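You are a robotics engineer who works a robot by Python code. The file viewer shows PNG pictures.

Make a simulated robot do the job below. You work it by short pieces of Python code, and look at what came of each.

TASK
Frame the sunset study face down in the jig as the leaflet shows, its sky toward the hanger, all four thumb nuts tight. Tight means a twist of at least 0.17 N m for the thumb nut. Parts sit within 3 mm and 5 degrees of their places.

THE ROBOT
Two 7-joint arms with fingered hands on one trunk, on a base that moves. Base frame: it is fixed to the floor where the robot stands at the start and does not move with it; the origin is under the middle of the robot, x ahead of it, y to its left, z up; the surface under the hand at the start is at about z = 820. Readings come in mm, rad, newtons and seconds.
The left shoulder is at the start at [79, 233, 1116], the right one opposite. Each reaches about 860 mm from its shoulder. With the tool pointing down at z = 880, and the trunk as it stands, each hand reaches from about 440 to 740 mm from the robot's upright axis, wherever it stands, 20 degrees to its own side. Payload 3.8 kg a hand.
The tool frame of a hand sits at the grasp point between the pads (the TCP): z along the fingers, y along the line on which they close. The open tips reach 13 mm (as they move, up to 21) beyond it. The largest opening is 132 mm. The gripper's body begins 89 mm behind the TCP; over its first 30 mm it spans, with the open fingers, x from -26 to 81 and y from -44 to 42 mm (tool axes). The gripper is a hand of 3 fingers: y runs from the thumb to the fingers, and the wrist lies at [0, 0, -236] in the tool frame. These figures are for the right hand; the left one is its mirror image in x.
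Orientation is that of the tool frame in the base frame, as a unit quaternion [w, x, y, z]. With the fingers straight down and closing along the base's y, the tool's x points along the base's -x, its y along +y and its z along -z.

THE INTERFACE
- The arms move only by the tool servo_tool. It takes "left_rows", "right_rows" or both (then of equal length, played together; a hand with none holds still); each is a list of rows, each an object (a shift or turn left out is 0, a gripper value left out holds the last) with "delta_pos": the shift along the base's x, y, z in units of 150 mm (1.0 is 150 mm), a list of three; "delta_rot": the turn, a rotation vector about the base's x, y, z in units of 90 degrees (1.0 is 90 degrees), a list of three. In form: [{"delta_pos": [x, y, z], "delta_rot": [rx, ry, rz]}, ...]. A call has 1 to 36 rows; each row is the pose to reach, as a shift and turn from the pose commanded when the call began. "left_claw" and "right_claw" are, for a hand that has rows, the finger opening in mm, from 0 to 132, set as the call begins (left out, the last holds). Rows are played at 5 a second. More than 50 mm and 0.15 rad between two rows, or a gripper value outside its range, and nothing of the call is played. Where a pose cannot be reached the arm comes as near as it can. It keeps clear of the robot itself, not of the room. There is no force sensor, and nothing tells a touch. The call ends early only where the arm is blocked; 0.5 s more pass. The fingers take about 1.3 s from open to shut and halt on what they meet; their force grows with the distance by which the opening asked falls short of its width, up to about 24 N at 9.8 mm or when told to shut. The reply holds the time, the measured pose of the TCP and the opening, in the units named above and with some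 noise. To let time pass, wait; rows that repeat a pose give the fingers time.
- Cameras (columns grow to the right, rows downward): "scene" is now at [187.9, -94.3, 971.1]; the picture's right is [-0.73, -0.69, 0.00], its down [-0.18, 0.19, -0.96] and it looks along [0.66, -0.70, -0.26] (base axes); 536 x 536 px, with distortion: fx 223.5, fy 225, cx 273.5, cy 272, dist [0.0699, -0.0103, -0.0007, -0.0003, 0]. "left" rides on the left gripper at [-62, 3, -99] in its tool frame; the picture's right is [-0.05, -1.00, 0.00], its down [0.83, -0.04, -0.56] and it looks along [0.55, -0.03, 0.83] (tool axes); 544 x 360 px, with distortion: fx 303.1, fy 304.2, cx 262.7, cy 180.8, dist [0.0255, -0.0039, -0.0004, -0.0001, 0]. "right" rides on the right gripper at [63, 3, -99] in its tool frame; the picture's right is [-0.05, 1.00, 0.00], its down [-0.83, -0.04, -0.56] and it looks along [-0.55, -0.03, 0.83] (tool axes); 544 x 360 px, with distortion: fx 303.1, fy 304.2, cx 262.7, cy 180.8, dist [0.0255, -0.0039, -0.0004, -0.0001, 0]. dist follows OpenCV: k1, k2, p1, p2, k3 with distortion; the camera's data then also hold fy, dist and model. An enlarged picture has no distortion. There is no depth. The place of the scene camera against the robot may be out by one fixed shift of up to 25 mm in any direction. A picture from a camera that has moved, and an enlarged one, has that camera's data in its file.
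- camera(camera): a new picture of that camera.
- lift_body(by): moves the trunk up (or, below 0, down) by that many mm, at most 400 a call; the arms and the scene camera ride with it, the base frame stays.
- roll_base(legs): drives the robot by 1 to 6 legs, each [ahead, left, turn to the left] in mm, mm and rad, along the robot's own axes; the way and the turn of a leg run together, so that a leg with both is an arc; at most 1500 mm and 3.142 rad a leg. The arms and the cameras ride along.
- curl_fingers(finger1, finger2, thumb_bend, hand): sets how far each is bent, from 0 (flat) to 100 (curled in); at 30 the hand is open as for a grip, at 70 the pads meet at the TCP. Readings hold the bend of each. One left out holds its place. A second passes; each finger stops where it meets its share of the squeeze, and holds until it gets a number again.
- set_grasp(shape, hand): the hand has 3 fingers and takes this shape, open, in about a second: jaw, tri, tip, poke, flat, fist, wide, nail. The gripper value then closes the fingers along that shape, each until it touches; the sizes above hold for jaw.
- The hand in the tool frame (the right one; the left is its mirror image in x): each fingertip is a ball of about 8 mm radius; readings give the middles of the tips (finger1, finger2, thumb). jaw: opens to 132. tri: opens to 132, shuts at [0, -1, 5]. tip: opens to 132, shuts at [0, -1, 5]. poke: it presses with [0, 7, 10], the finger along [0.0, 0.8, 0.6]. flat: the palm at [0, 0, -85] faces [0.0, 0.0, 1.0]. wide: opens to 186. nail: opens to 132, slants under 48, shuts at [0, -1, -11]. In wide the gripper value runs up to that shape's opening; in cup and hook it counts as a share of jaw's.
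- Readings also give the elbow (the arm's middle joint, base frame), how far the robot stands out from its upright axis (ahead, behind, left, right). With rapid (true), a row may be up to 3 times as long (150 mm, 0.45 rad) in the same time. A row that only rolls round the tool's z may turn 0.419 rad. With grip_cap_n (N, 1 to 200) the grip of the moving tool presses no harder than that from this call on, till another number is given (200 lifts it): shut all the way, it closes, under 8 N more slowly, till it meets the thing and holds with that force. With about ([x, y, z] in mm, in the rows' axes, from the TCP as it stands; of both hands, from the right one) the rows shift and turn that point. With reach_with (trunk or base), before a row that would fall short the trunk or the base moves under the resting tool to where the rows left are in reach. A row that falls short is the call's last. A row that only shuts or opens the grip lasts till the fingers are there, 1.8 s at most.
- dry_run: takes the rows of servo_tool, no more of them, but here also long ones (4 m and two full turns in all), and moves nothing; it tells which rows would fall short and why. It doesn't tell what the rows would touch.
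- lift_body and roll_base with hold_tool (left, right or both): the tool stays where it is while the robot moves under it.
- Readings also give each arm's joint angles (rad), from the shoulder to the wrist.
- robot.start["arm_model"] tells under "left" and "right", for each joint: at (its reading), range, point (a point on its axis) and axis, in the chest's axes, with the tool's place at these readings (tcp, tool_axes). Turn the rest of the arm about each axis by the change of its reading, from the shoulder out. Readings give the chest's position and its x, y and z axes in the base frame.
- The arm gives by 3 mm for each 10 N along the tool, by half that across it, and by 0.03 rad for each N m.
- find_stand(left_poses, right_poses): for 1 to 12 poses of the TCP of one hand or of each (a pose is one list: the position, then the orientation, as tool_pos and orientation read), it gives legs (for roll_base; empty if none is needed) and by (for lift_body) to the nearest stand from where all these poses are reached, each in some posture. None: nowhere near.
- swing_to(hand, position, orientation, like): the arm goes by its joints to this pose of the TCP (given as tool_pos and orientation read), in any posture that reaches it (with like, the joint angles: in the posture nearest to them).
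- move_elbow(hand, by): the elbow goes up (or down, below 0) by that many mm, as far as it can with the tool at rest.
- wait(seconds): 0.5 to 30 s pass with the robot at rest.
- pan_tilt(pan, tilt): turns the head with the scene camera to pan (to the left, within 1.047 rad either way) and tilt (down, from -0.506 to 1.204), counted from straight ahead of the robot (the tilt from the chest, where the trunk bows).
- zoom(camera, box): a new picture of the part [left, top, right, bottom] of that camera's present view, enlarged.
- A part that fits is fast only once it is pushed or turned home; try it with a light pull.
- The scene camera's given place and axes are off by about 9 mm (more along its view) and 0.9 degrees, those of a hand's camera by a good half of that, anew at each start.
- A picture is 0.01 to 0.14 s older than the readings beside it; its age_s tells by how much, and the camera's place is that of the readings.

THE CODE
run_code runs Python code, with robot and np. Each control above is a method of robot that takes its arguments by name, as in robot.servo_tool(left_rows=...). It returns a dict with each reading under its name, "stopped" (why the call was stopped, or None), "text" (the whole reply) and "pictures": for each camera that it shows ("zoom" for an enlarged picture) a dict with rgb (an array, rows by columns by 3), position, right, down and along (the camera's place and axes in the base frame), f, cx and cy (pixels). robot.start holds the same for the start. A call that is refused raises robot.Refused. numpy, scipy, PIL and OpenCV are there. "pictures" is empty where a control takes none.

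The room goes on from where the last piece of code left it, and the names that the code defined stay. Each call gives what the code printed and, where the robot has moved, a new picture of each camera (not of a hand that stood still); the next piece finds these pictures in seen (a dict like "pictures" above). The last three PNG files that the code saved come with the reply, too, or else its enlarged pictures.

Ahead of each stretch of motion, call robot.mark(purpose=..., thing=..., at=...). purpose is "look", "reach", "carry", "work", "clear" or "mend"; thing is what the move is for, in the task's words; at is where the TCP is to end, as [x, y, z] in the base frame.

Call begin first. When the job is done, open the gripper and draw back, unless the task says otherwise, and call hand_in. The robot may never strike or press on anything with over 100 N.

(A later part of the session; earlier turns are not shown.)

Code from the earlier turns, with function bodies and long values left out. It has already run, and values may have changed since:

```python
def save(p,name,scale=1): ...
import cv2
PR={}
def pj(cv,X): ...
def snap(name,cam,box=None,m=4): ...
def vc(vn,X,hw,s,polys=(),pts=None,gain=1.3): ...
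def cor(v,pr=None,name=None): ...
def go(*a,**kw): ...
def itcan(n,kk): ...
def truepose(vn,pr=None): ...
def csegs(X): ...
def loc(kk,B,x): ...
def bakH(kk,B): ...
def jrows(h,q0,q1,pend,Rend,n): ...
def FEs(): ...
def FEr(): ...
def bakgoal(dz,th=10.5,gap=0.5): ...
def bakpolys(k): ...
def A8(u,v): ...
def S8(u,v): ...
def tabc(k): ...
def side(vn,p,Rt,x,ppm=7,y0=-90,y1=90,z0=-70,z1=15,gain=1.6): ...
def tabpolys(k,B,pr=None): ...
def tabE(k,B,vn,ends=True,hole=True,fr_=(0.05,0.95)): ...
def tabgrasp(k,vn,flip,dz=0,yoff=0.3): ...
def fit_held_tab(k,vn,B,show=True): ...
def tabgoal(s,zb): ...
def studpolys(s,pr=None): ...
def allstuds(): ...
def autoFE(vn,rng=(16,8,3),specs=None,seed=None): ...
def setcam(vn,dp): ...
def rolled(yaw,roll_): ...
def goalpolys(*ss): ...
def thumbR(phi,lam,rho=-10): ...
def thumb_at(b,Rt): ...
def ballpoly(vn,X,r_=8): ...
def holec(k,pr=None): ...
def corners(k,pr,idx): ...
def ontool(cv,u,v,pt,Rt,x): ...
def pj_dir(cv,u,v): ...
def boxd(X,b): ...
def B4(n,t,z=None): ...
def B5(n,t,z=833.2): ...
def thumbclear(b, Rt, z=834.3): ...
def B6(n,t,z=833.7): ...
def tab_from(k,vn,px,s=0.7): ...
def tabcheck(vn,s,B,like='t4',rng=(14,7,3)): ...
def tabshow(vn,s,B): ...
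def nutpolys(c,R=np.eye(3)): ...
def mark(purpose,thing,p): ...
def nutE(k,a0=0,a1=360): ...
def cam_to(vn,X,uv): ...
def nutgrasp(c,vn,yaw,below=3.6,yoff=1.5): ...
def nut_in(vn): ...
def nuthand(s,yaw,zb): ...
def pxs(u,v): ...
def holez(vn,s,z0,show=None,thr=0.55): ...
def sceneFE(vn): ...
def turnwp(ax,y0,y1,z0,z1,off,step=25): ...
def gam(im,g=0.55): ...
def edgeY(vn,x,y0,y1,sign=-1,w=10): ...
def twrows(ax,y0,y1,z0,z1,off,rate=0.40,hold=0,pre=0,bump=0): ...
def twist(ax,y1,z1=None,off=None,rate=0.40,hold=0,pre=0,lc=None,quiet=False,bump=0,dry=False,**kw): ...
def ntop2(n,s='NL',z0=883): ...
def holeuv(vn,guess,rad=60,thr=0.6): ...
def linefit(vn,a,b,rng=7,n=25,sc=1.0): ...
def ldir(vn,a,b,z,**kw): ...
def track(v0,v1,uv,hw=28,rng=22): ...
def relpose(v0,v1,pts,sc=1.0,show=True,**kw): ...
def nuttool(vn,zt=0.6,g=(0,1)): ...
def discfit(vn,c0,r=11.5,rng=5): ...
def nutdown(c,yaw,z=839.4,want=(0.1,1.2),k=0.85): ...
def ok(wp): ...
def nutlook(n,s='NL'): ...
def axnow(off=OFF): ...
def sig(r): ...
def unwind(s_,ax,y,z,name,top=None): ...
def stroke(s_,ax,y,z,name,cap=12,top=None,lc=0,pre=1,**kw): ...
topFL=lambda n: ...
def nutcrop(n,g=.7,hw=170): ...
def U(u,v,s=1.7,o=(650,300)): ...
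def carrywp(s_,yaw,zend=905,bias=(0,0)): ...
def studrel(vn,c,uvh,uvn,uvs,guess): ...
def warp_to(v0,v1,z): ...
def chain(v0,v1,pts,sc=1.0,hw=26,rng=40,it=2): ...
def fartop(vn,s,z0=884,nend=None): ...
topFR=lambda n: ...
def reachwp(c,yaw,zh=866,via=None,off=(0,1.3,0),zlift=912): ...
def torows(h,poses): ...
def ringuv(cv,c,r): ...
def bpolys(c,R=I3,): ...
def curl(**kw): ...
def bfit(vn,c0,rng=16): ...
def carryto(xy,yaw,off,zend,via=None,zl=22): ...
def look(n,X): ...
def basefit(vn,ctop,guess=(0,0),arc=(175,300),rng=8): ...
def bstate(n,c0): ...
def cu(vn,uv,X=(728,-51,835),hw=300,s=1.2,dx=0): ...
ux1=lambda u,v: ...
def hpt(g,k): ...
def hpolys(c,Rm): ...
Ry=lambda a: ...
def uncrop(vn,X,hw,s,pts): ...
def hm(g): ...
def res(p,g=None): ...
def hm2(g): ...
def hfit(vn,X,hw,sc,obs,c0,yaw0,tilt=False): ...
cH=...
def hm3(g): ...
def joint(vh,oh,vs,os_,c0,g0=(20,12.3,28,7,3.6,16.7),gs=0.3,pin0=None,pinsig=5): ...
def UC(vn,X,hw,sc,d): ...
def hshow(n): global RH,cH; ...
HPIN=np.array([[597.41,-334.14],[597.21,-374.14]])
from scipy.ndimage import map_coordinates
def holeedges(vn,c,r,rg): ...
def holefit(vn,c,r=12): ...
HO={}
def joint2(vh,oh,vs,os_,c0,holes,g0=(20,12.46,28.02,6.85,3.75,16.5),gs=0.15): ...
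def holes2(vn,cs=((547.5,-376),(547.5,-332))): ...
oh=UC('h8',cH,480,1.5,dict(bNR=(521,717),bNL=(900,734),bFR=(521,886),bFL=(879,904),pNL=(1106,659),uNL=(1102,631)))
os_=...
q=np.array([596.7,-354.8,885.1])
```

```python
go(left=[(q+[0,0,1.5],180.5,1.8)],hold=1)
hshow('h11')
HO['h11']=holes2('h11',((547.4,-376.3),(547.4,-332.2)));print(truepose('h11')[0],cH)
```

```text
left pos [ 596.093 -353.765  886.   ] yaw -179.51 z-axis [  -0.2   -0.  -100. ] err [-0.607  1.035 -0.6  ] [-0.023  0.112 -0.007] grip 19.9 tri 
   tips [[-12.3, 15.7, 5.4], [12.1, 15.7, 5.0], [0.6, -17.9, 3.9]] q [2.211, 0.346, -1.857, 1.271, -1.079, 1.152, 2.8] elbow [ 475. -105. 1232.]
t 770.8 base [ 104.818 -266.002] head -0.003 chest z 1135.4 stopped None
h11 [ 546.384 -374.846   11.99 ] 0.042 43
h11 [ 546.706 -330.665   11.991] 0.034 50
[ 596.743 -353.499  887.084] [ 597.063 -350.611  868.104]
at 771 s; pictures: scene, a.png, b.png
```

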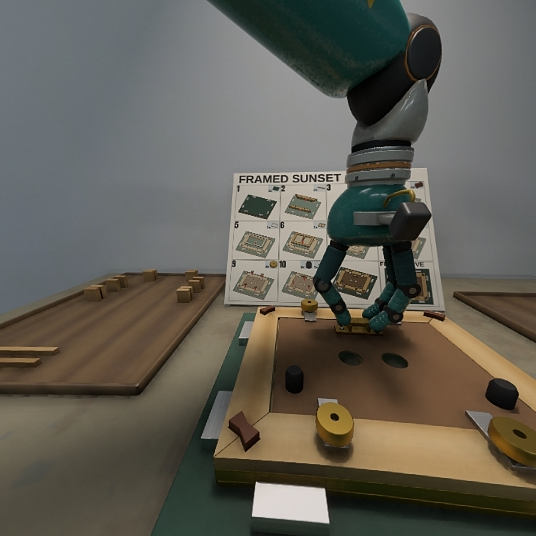

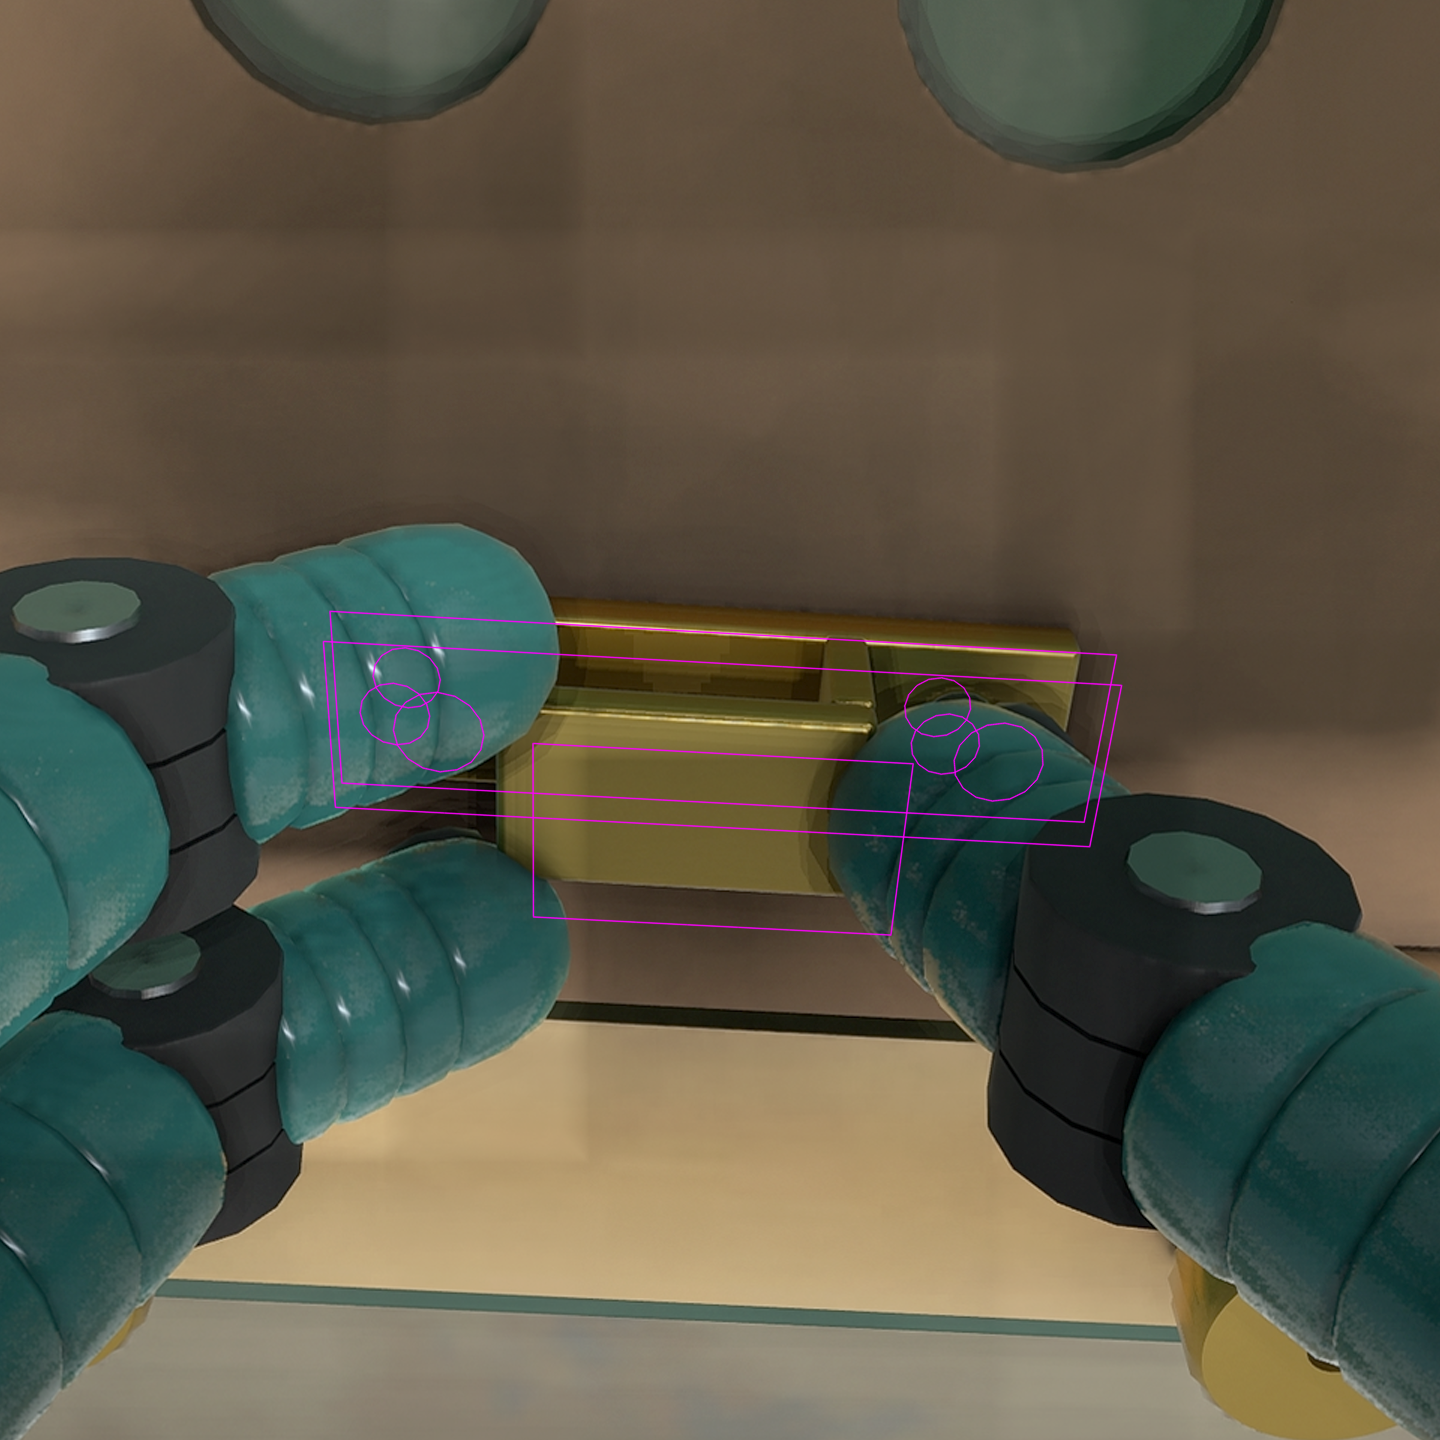

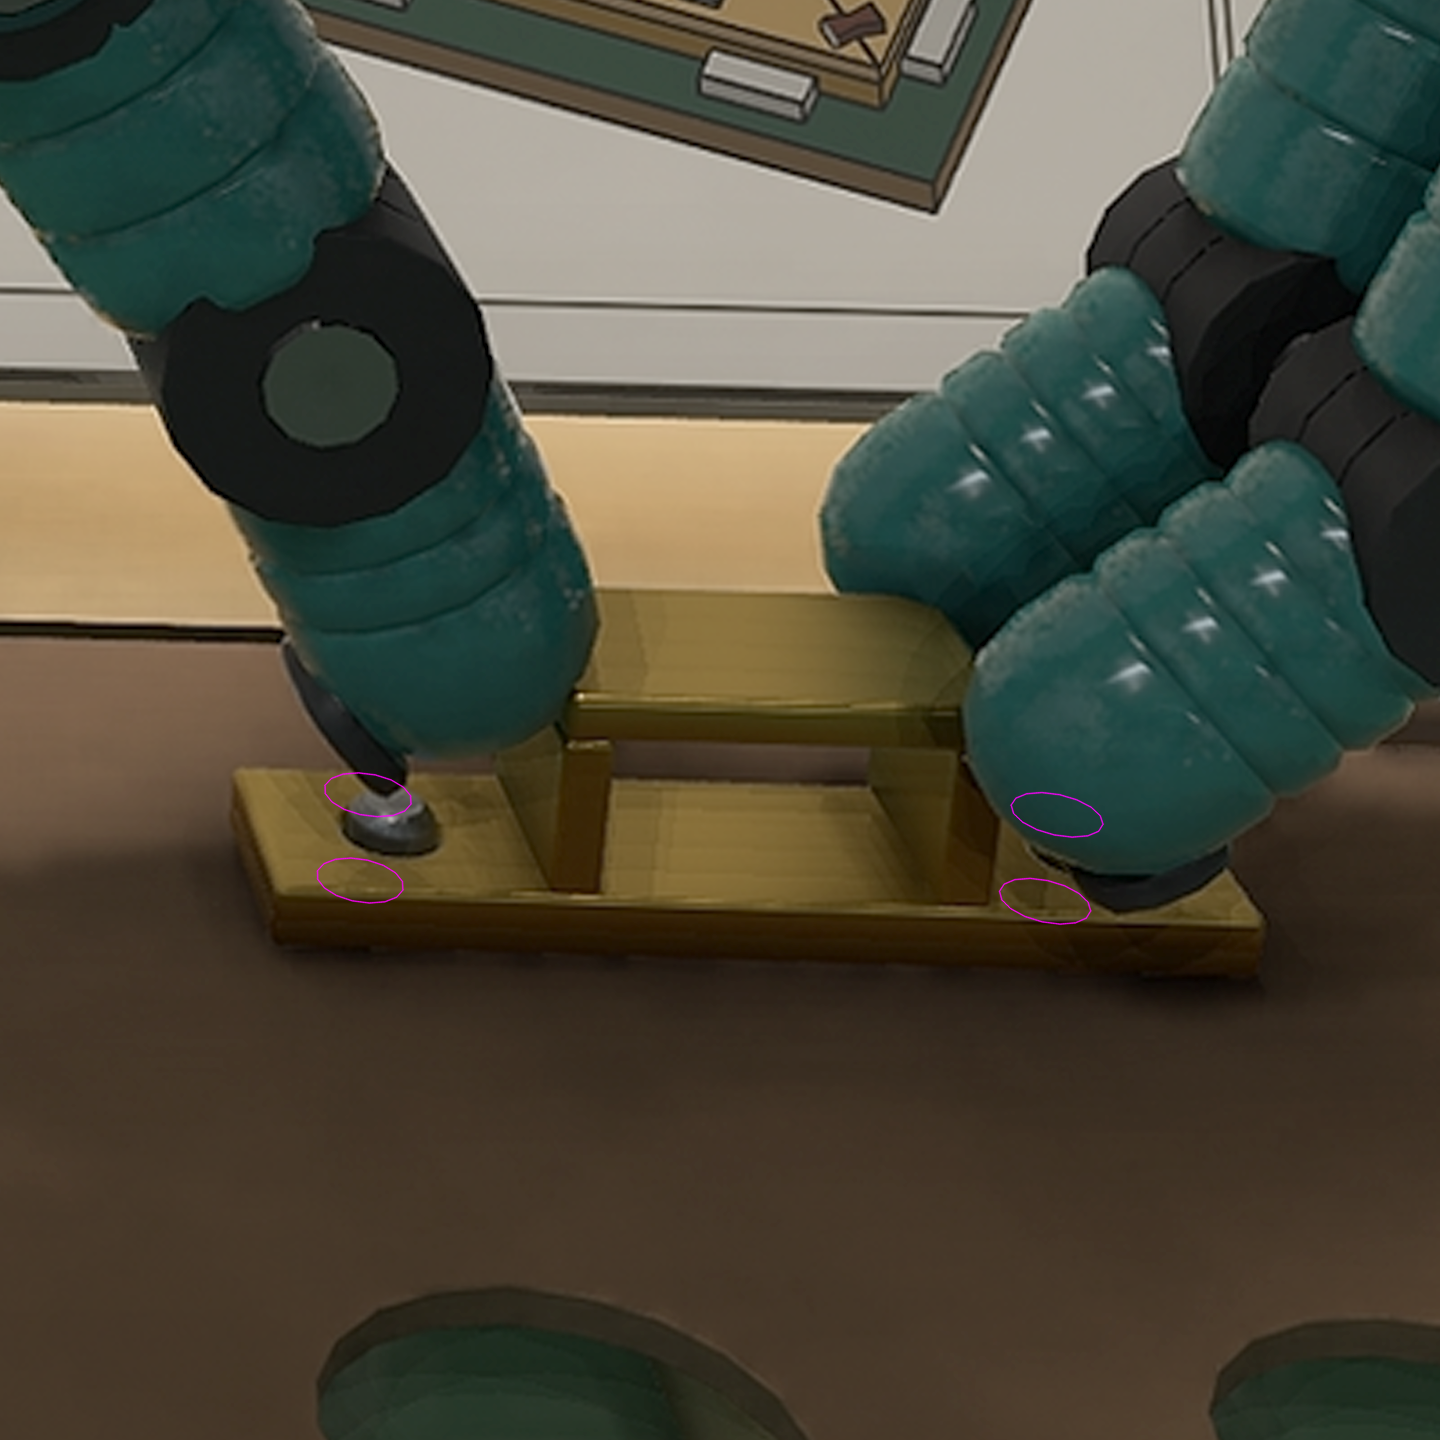

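```python
q=np.array([597.0,-355.0,883.3])
mark('work','hanger',q)
go(left=[(q+[0,0,2.5],180.5,2),(q,180.5,1.5)],lc=26,hold=0)
go(left=[(q,180.5,2)],lc=0,hold=2,grip_cap_n=15)
hshow('h12')
```

```text
left pos [ 595.63  -355.484  883.6  ] yaw -179.51 z-axis [  -0.2   -0.2 -100. ] err [-1.37  -0.484  0.3  ] [-0.136  0.089 -0.007] grip 25.3 tri 
   tips [[-12.1, 18.3, 3.8], [12.3, 18.8, 5.0], [-0.2, -20.1, 4.6]] q [2.206, 0.34, -1.857, 1.265, -1.08, 1.148, 2.798] elbow [ 476. -103. 1230.]
t 772.3 base [ 104.818 -266.002] head -0.003 chest z 1135.4 stopped None
left pos [ 595.762 -355.537  883.3  ] yaw -179.51 z-axis [  -0.2   -0.2 -100. ] err [-1.238 -0.537 -0.   ] [-0.136  0.089 -0.007] grip 20.0 tri 
   tips [[-12.1, 14.5, 4.9], [10.9, 13.9, 5.2], [1.0, -19.0, 3.2]] q [2.206, 0.34, -1.857, 1.265, -1.08, 1.148, 2.798] elbow [ 476. -103. 1230.]
t 773.7 base [ 104.818 -266.002] head -0.003 chest z 1135.4 stopped None
at 774 s; pictures: scene, a.png, b.png
```

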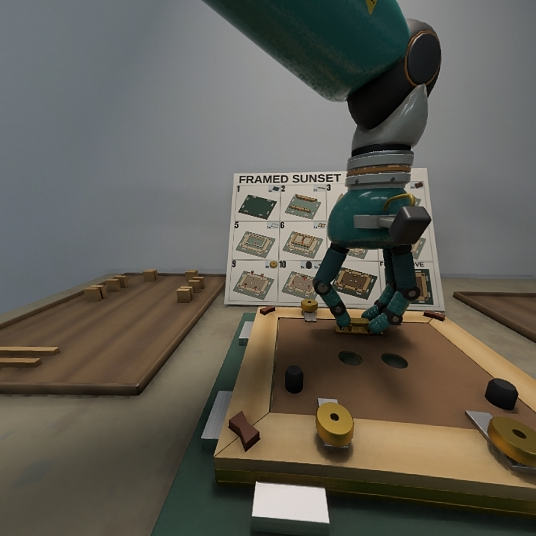

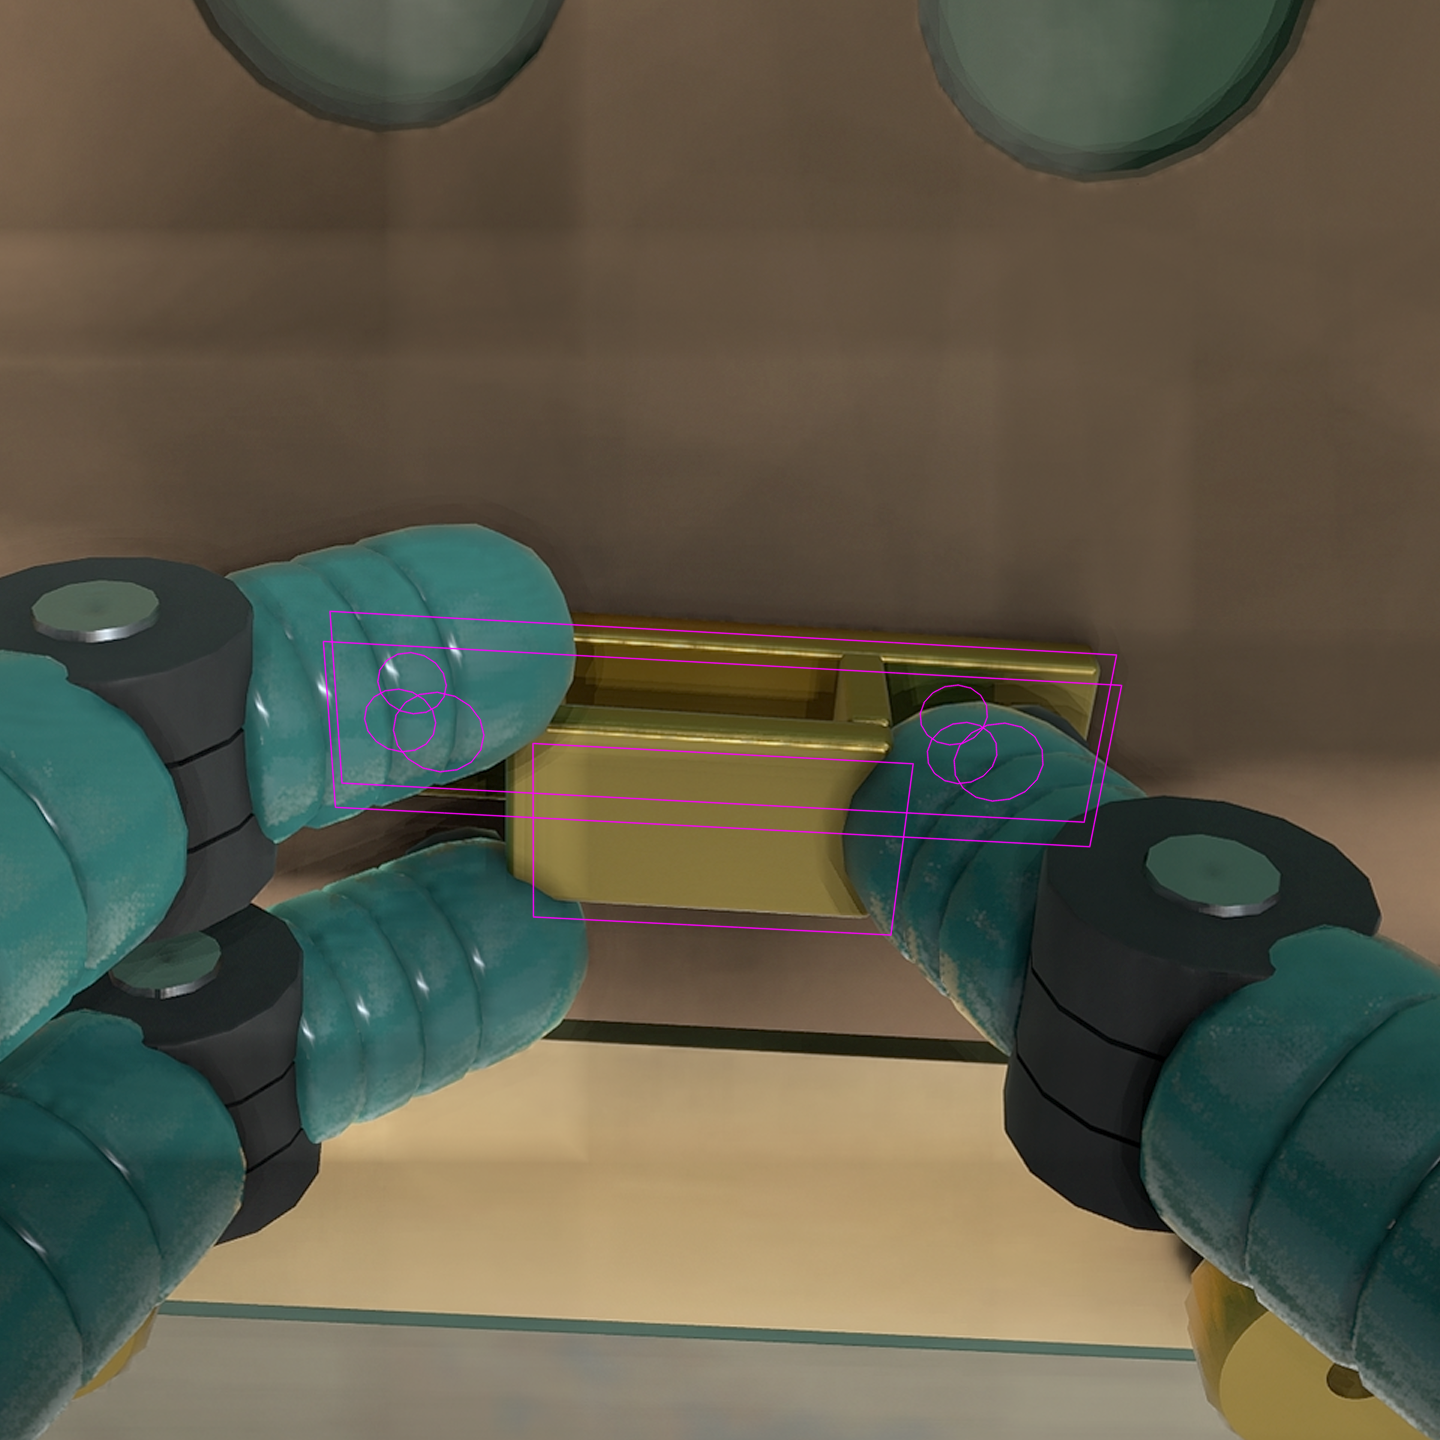

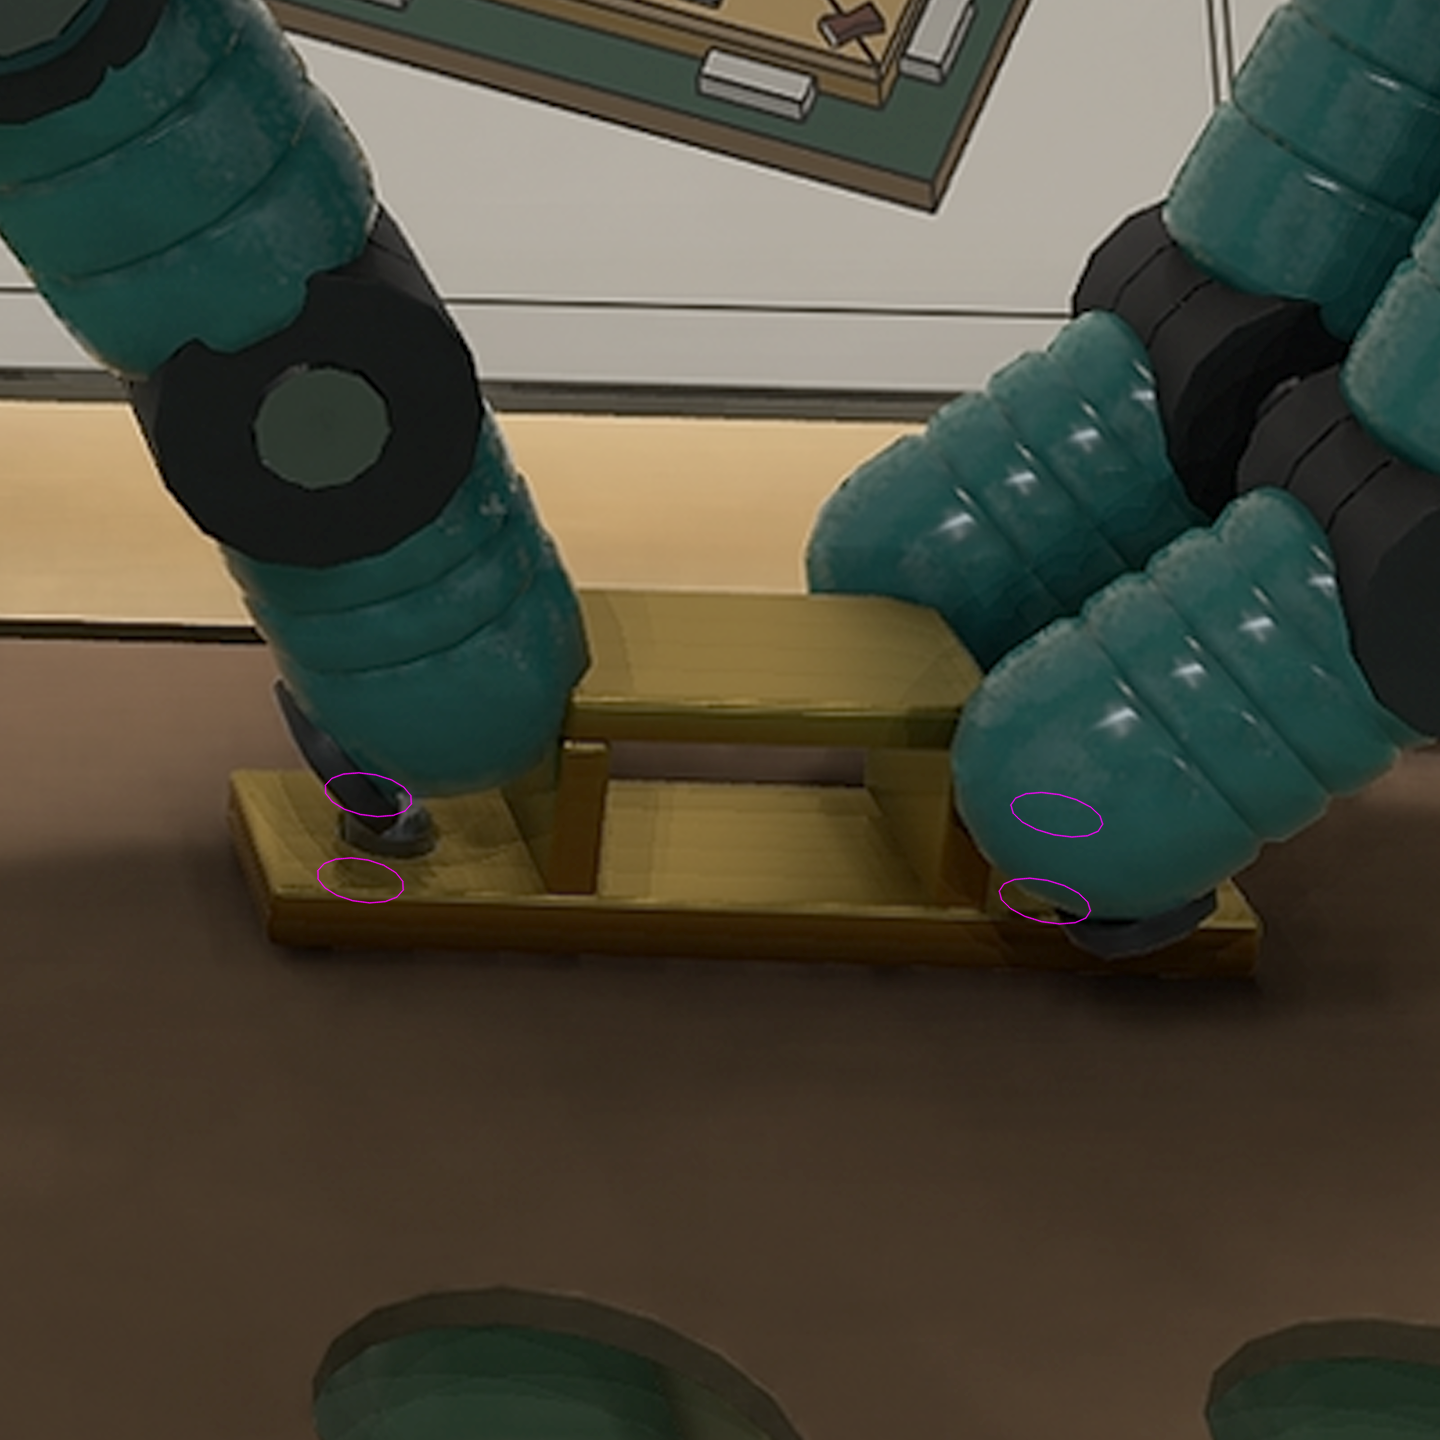

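```python
go(left=[(q+[0,0,2.5],180.5,2.5)],hold=0)
hshow('h13')
a_=vc('h12s',np.r_[HPIN.mean(0),872],170,4,[],gain=1.6)[300:1050];b_=vc('h13s',np.r_[HPIN.mean(0),872],170,4,[],gain=1.6)[300:1050]
save(np.vstack([a_,b_]),'b.png')
```

```text
left pos [ 596.71  -353.937  885.2  ] yaw -179.51 z-axis [  -0.2   -0.2 -100. ] err [-0.29   1.063 -0.6  ] [-0.136  0.089 -0.007] grip 19.7 tri 
   tips [[-12.3, 15.8, 5.4], [12.1, 13.2, 3.6], [1.0, -19.0, 3.2]] q [2.208, 0.342, -1.857, 1.265, -1.079, 1.15, 2.798] elbow [ 475. -101. 1229.]
t 774.6 base [ 104.818 -266.002] head -0.003 chest z 1135.4 stopped None
at 775 s; pictures: scene, a.png, b.png
```

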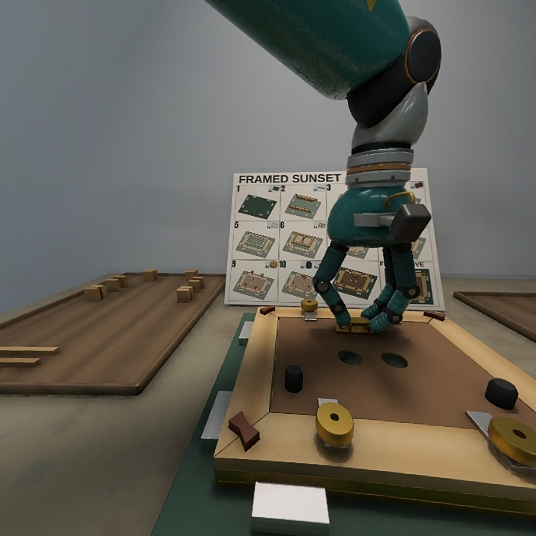

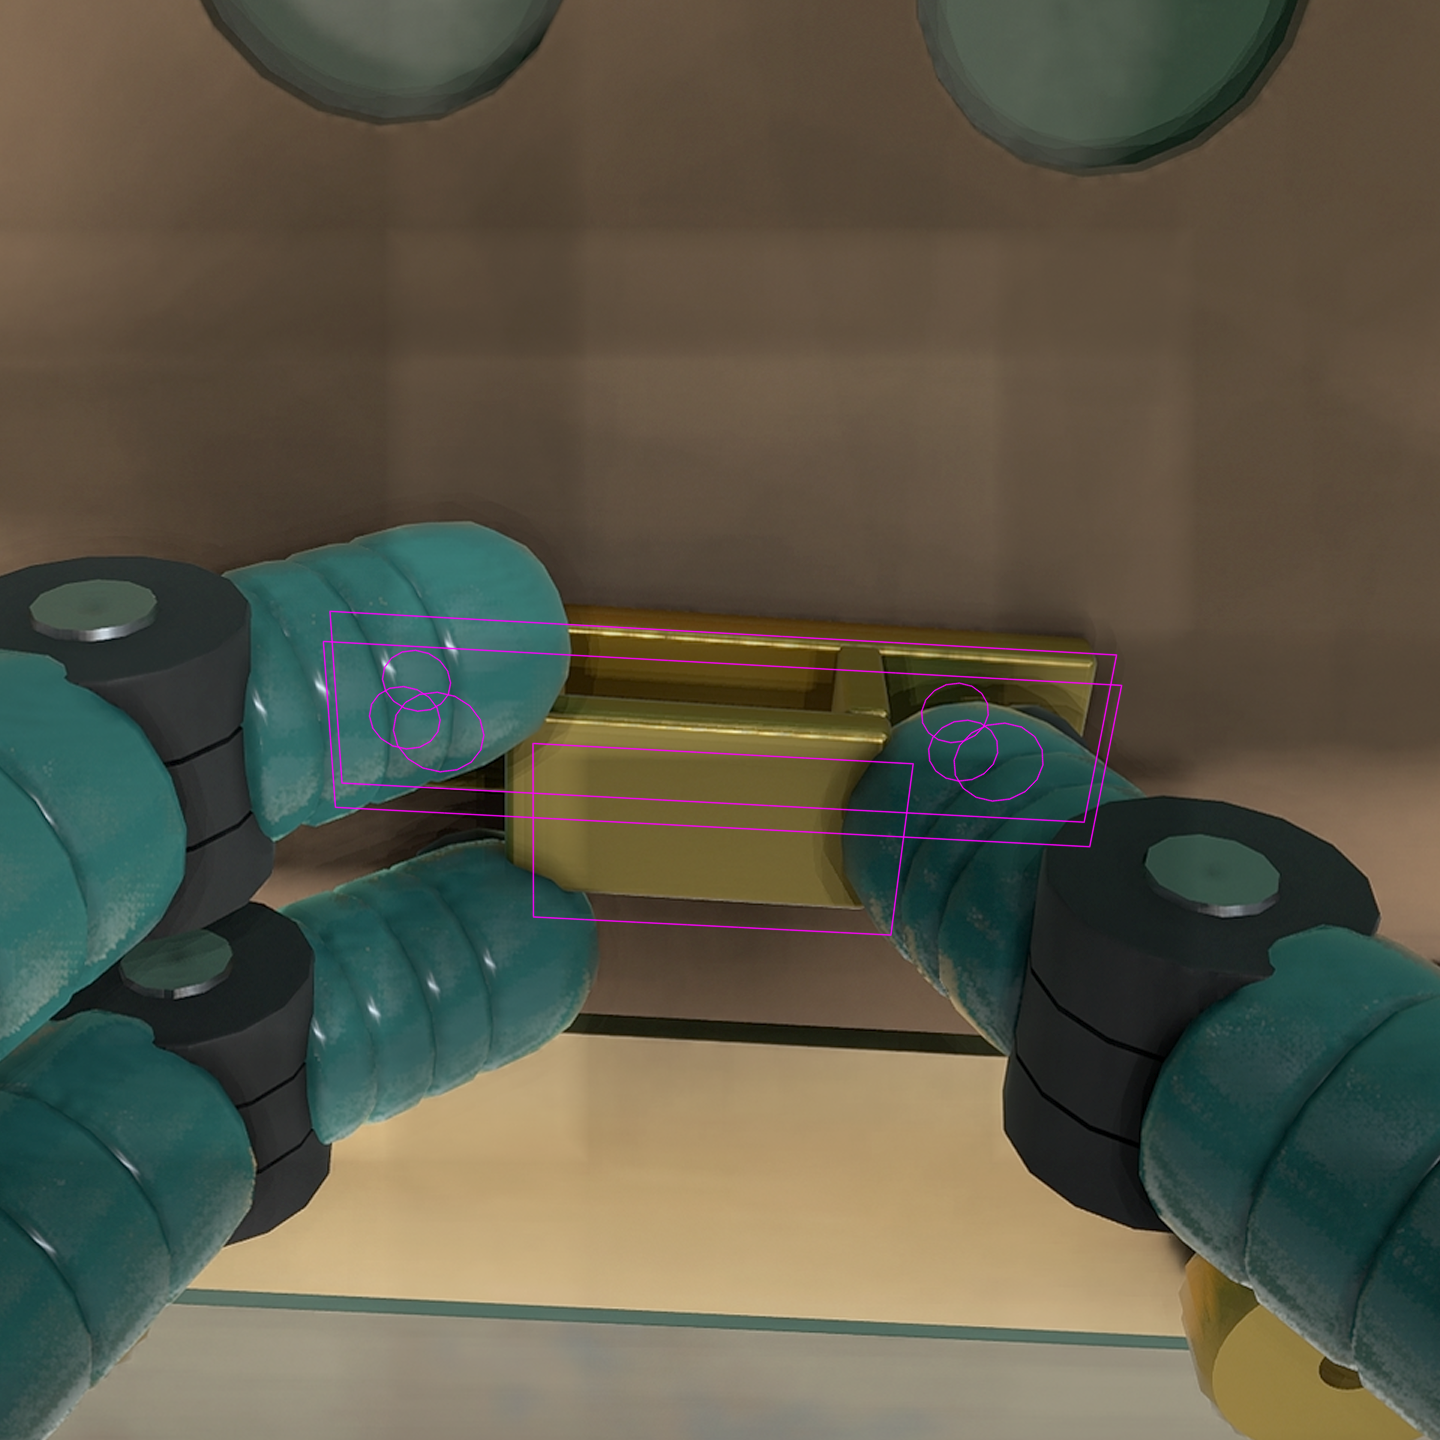

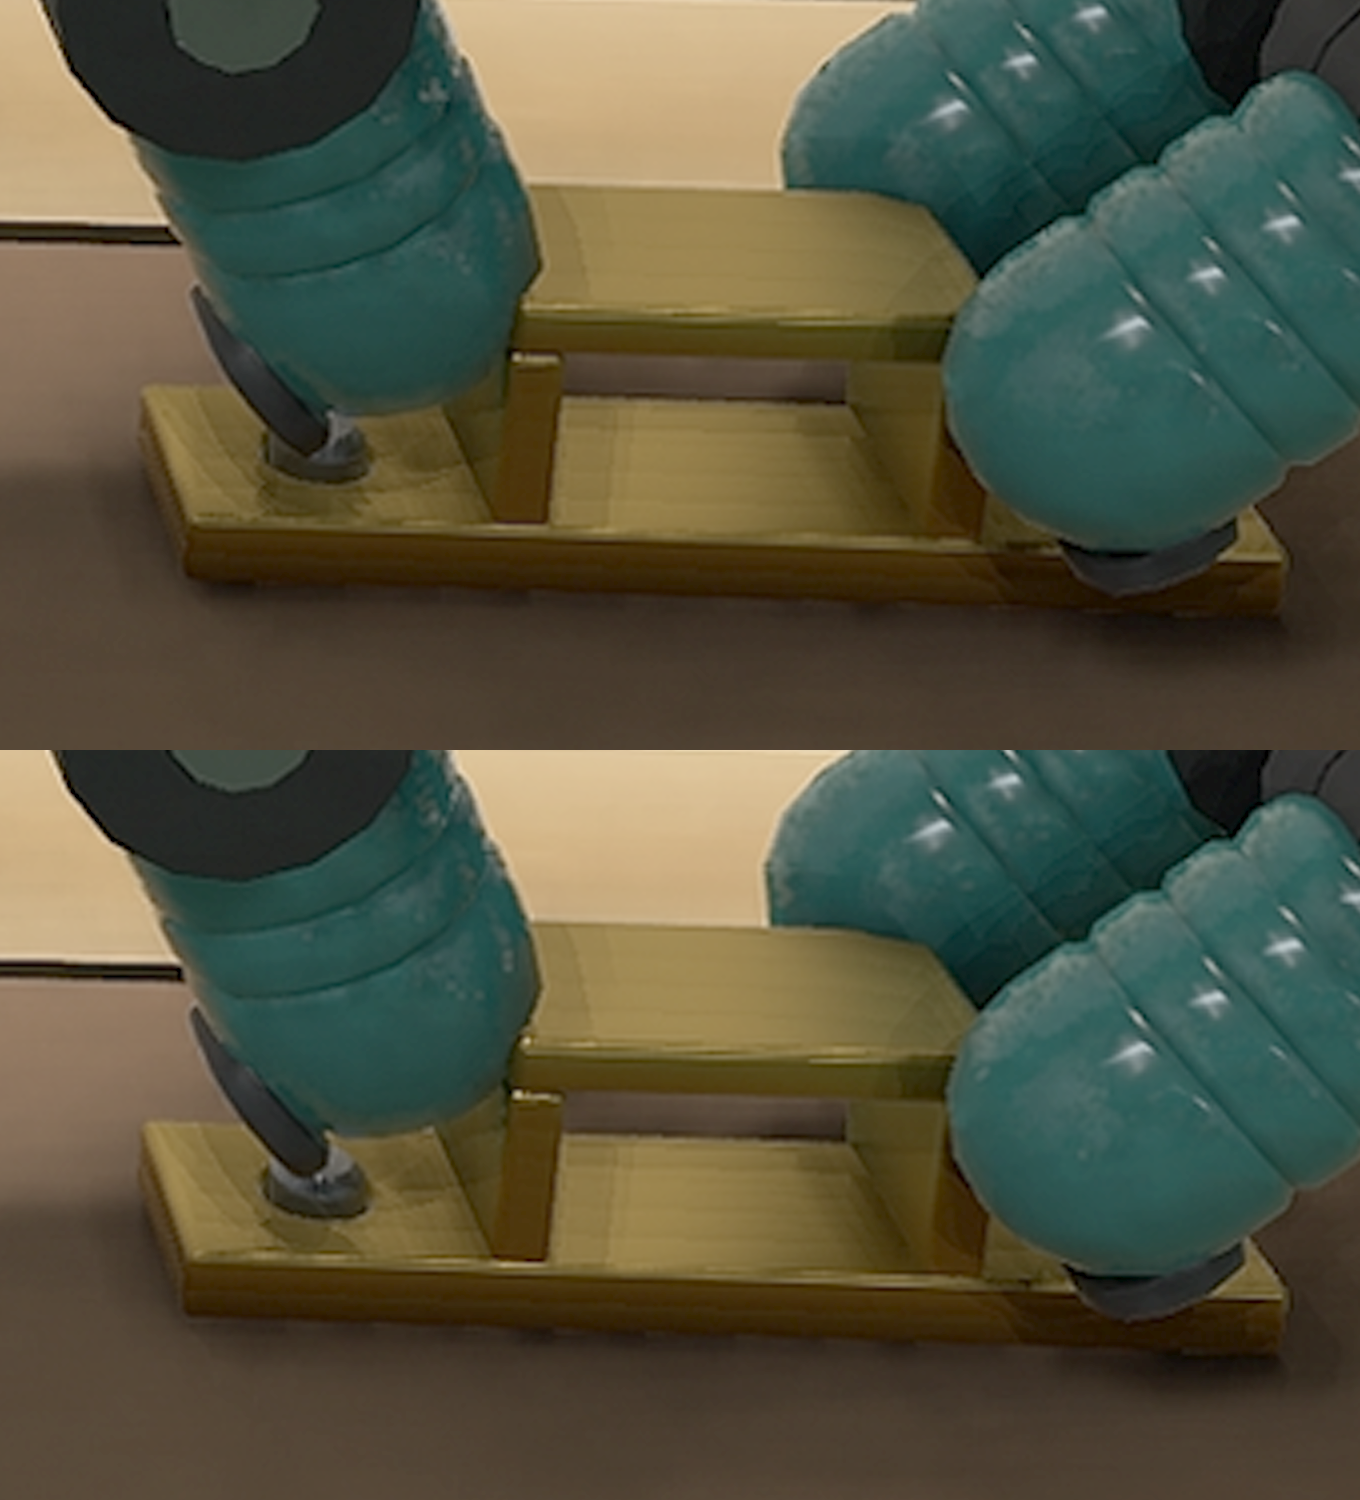

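```python
cv=cor('h13')
im=cv['rgb']
save(cv2.resize(im,None,fx=0.68,fy=0.68,interpolation=cv2.INTER_AREA),'a.png')
def prof(vn,P0,d,z=863.8,L=8):
    cv=cor(vn);o=np.arange(-L,L+.01,.25);X=np.array([np.r_[np.array(P0)+k*np.array(d),z] for k in o]);uv=pj(cv,X)
    g=np.stack([map_coordinates(cv['rgb'][...,k].astype(float),[uv[:,1],uv[:,0]],order=1) for k in range(3)],-1)
    return o,g
for vn in ('h5','h13'):
  for nm,P0,d in (('left',(580,-246),(0,1)),('right',(580,-462),(0,1)),('far',(628,-355),(1,0))):
    o,g=prof(vn,P0,d);print(vn,nm,' '.join('%d'%v for v in g[:,0]))
```

```text
h5 left 24 24 28 32 31 52 135 159 157 157 156 157 156 155 155 156 155 155 153 154 154 154 154 152 152 152 152 152 152 152 151 149 149 149 148 148 147 147 147 149 148 148 149 148 150 150 150 150 150 150 148 150 149 150 150 150 149 149 150 151 151 150 151 153 153
h5 right 0 0 0 0 0 0 0 0 0 0 0 0 0 0 0 0 0 0 0 0 0 0 0 0 180 179 178 179 178 179 178 178 178 178 178 177 176 177 177 177 176 176 175 175 175 173 173 172 171 172 171 172 172 171 172 171 170 165 91 50 41 37 37 55 110
h5 far 93 93 98 91 60 62 63 63 62 63 65 66 68 69 70 72 72 73 73 74 75 76 76 76 77 77 79 79 78 31 15 17 18 22 97 137 133 139 140 140 141 140 141 140 141 142 144 145 146 146 147 147 148 149 149 148 148 150 150 151 151 151 152 152 152
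h13 left 89 89 88 91 22 24 22 27 29 30 30 29 64 157 150 152 151 151 149 150 149 150 149 148 148 147 147 147 146 146 145 145 144 145 144 145 143 144 143 142 143 142 142 142 141 140 140 141 141 142 142 142 142 141 140 140 140 141 141 140 142 142 142 143 142
h13 right 0 0 0 0 0 0 0 0 0 0 0 0 0 0 0 0 0 0 0 0 0 0 0 0 0 0 0 0 0 0 0 0 0 0 0 0 0 0 0 0 0 0 0 0 0 0 0 0 0 0 0 0 0 0 0 0 0 0 0 180 181 181 180 181 180
h13 far 51 52 53 54 56 57 57 58 58 58 60 61 61 63 64 65 66 67 68 67 68 69 69 69 69 70 71 73 61 13 16 14 14 14 14 17 21 59 132 127 133 133 134 134 134 134 135 135 136 136 137 139 141 142 142 142 143 143 143 144 145 146 147 149 149
at 775 s; pictures: a.png
```

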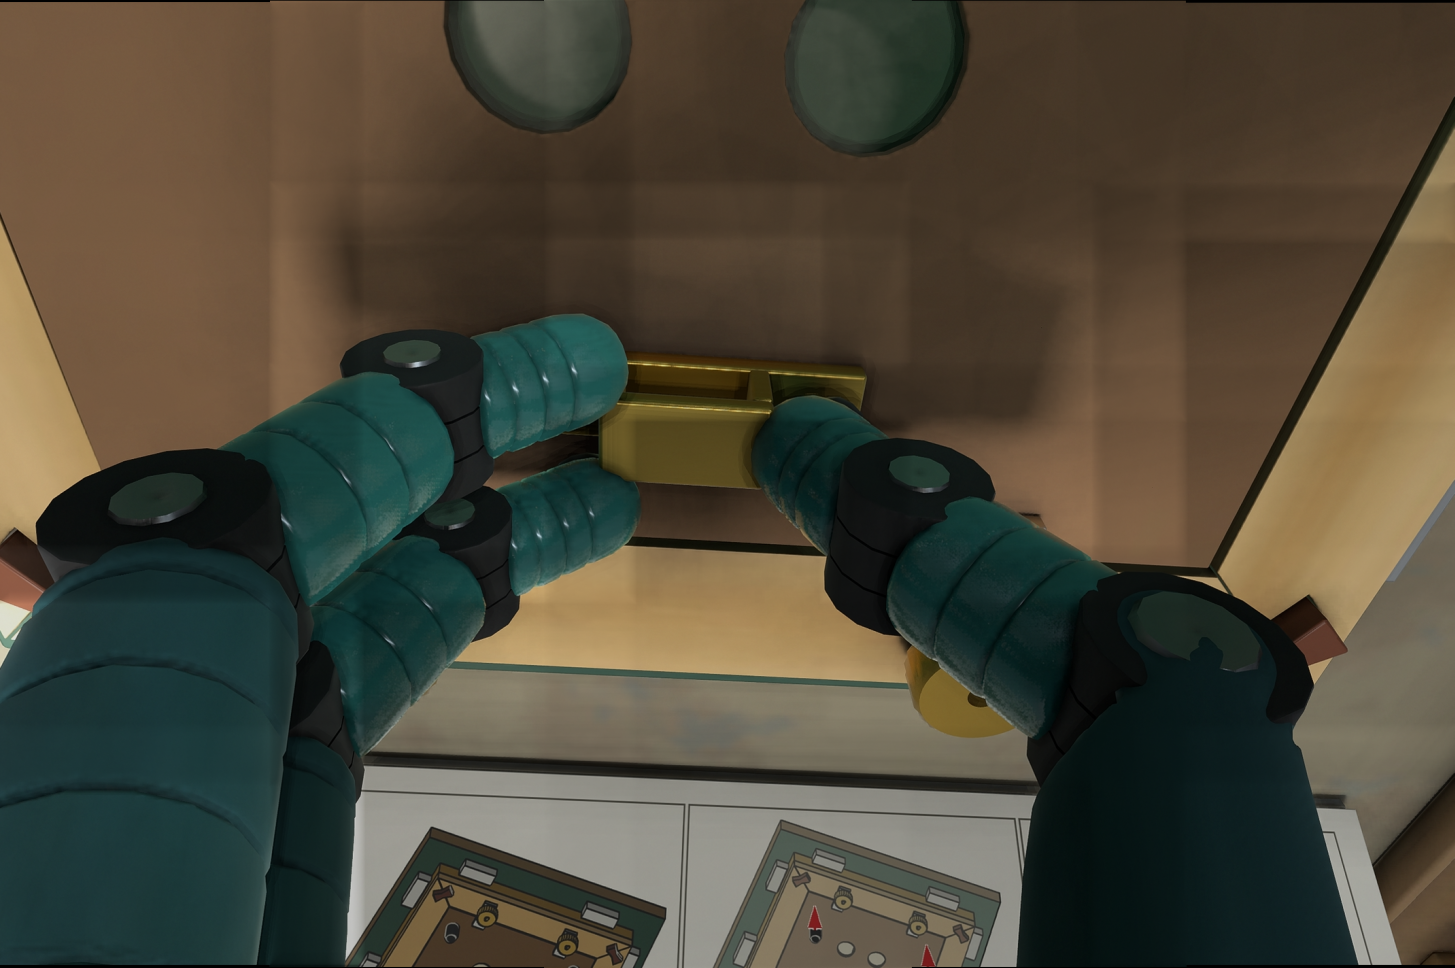

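```python
q2=np.array([598.0,-354.0,884.2])
end=np.array([505.,-320,1010])
wp=[(q2+[0,0,30],180.5,12),(np.array([570.,-345,965]),178,30),(end,170,30)]
print(ok([(q2,180.5,2)]+wp))
mark('clear','hanger',end)
go(left=[(q2,180.5,2)],hold=0)
go(left=[(q2,180.5,2)],lc=34,hold=0,grip_cap_n=200)
go(left=wp[:1],quiet=True) if False else None
r=go(left=wp,lc=60)
snap('e1','left');PR['v_e1']=PR['v_u4'].copy()
save(cv2.resize(cor('e1')['rgb'],None,fx=0.68,fy=0.68,interpolation=cv2.INTER_AREA),'a.png')
```

```text
True
left pos [ 597.837 -355.304  884.9  ] yaw -179.51 z-axis [  -0.2   -0.2 -100. ] err [-0.163 -1.304  0.7  ] [-0.136  0.089 -0.007] grip 18.7 tri 
   tips [[-12.3, 15.8, 5.4], [11.5, 9.9, 3.9], [1.0, -19.0, 3.2]] q [2.206, 0.342, -1.857, 1.26, -1.079, 1.152, 2.794] elbow [ 478. -104. 1230.]
t 775.3 base [ 104.726 -266.042] head -0.003 chest z 1135.5 stopped None
left pos [ 598.078 -352.81   884.1  ] yaw -179.51 z-axis [  -0.2   -0.2 -100. ] err [ 0.078  1.19  -0.1  ] [-0.136  0.089 -0.007] grip 35.7 tri 
   tips [[-12.7, 25.3, 6.9], [12.2, 25.9, 4.7], [-0.1, -26.0, 4.2]] q [2.204, 0.344, -1.857, 1.262, -1.08, 1.15, 2.793] elbow [ 477. -102. 1227.]
t 776.7 base [ 104.818 -266.002] head -0.003 chest z 1135.4 stopped None
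left pos [ 503.682 -318.045 1008.3  ] yaw 169.85 z-axis [  -0.2    0.4 -100. ] err [-1.318  1.955 -1.7  ] [ 0.215  0.14  -0.155] grip 59.0 tri 
   tips [[-12.0, 37.7, 5.0], [12.4, 38.1, 4.7], [0.0, -38.9, 5.1]] q [2.452, 0.611, -1.73, 1.717, -1.002, 1.244, 2.834] elbow [ 444.  -40. 1325.]
t 778.9 base [ 104.818 -266.002] head -0.003 chest z 1135.4 stopped None
at 779 s; pictures: scene, left, a.png
```

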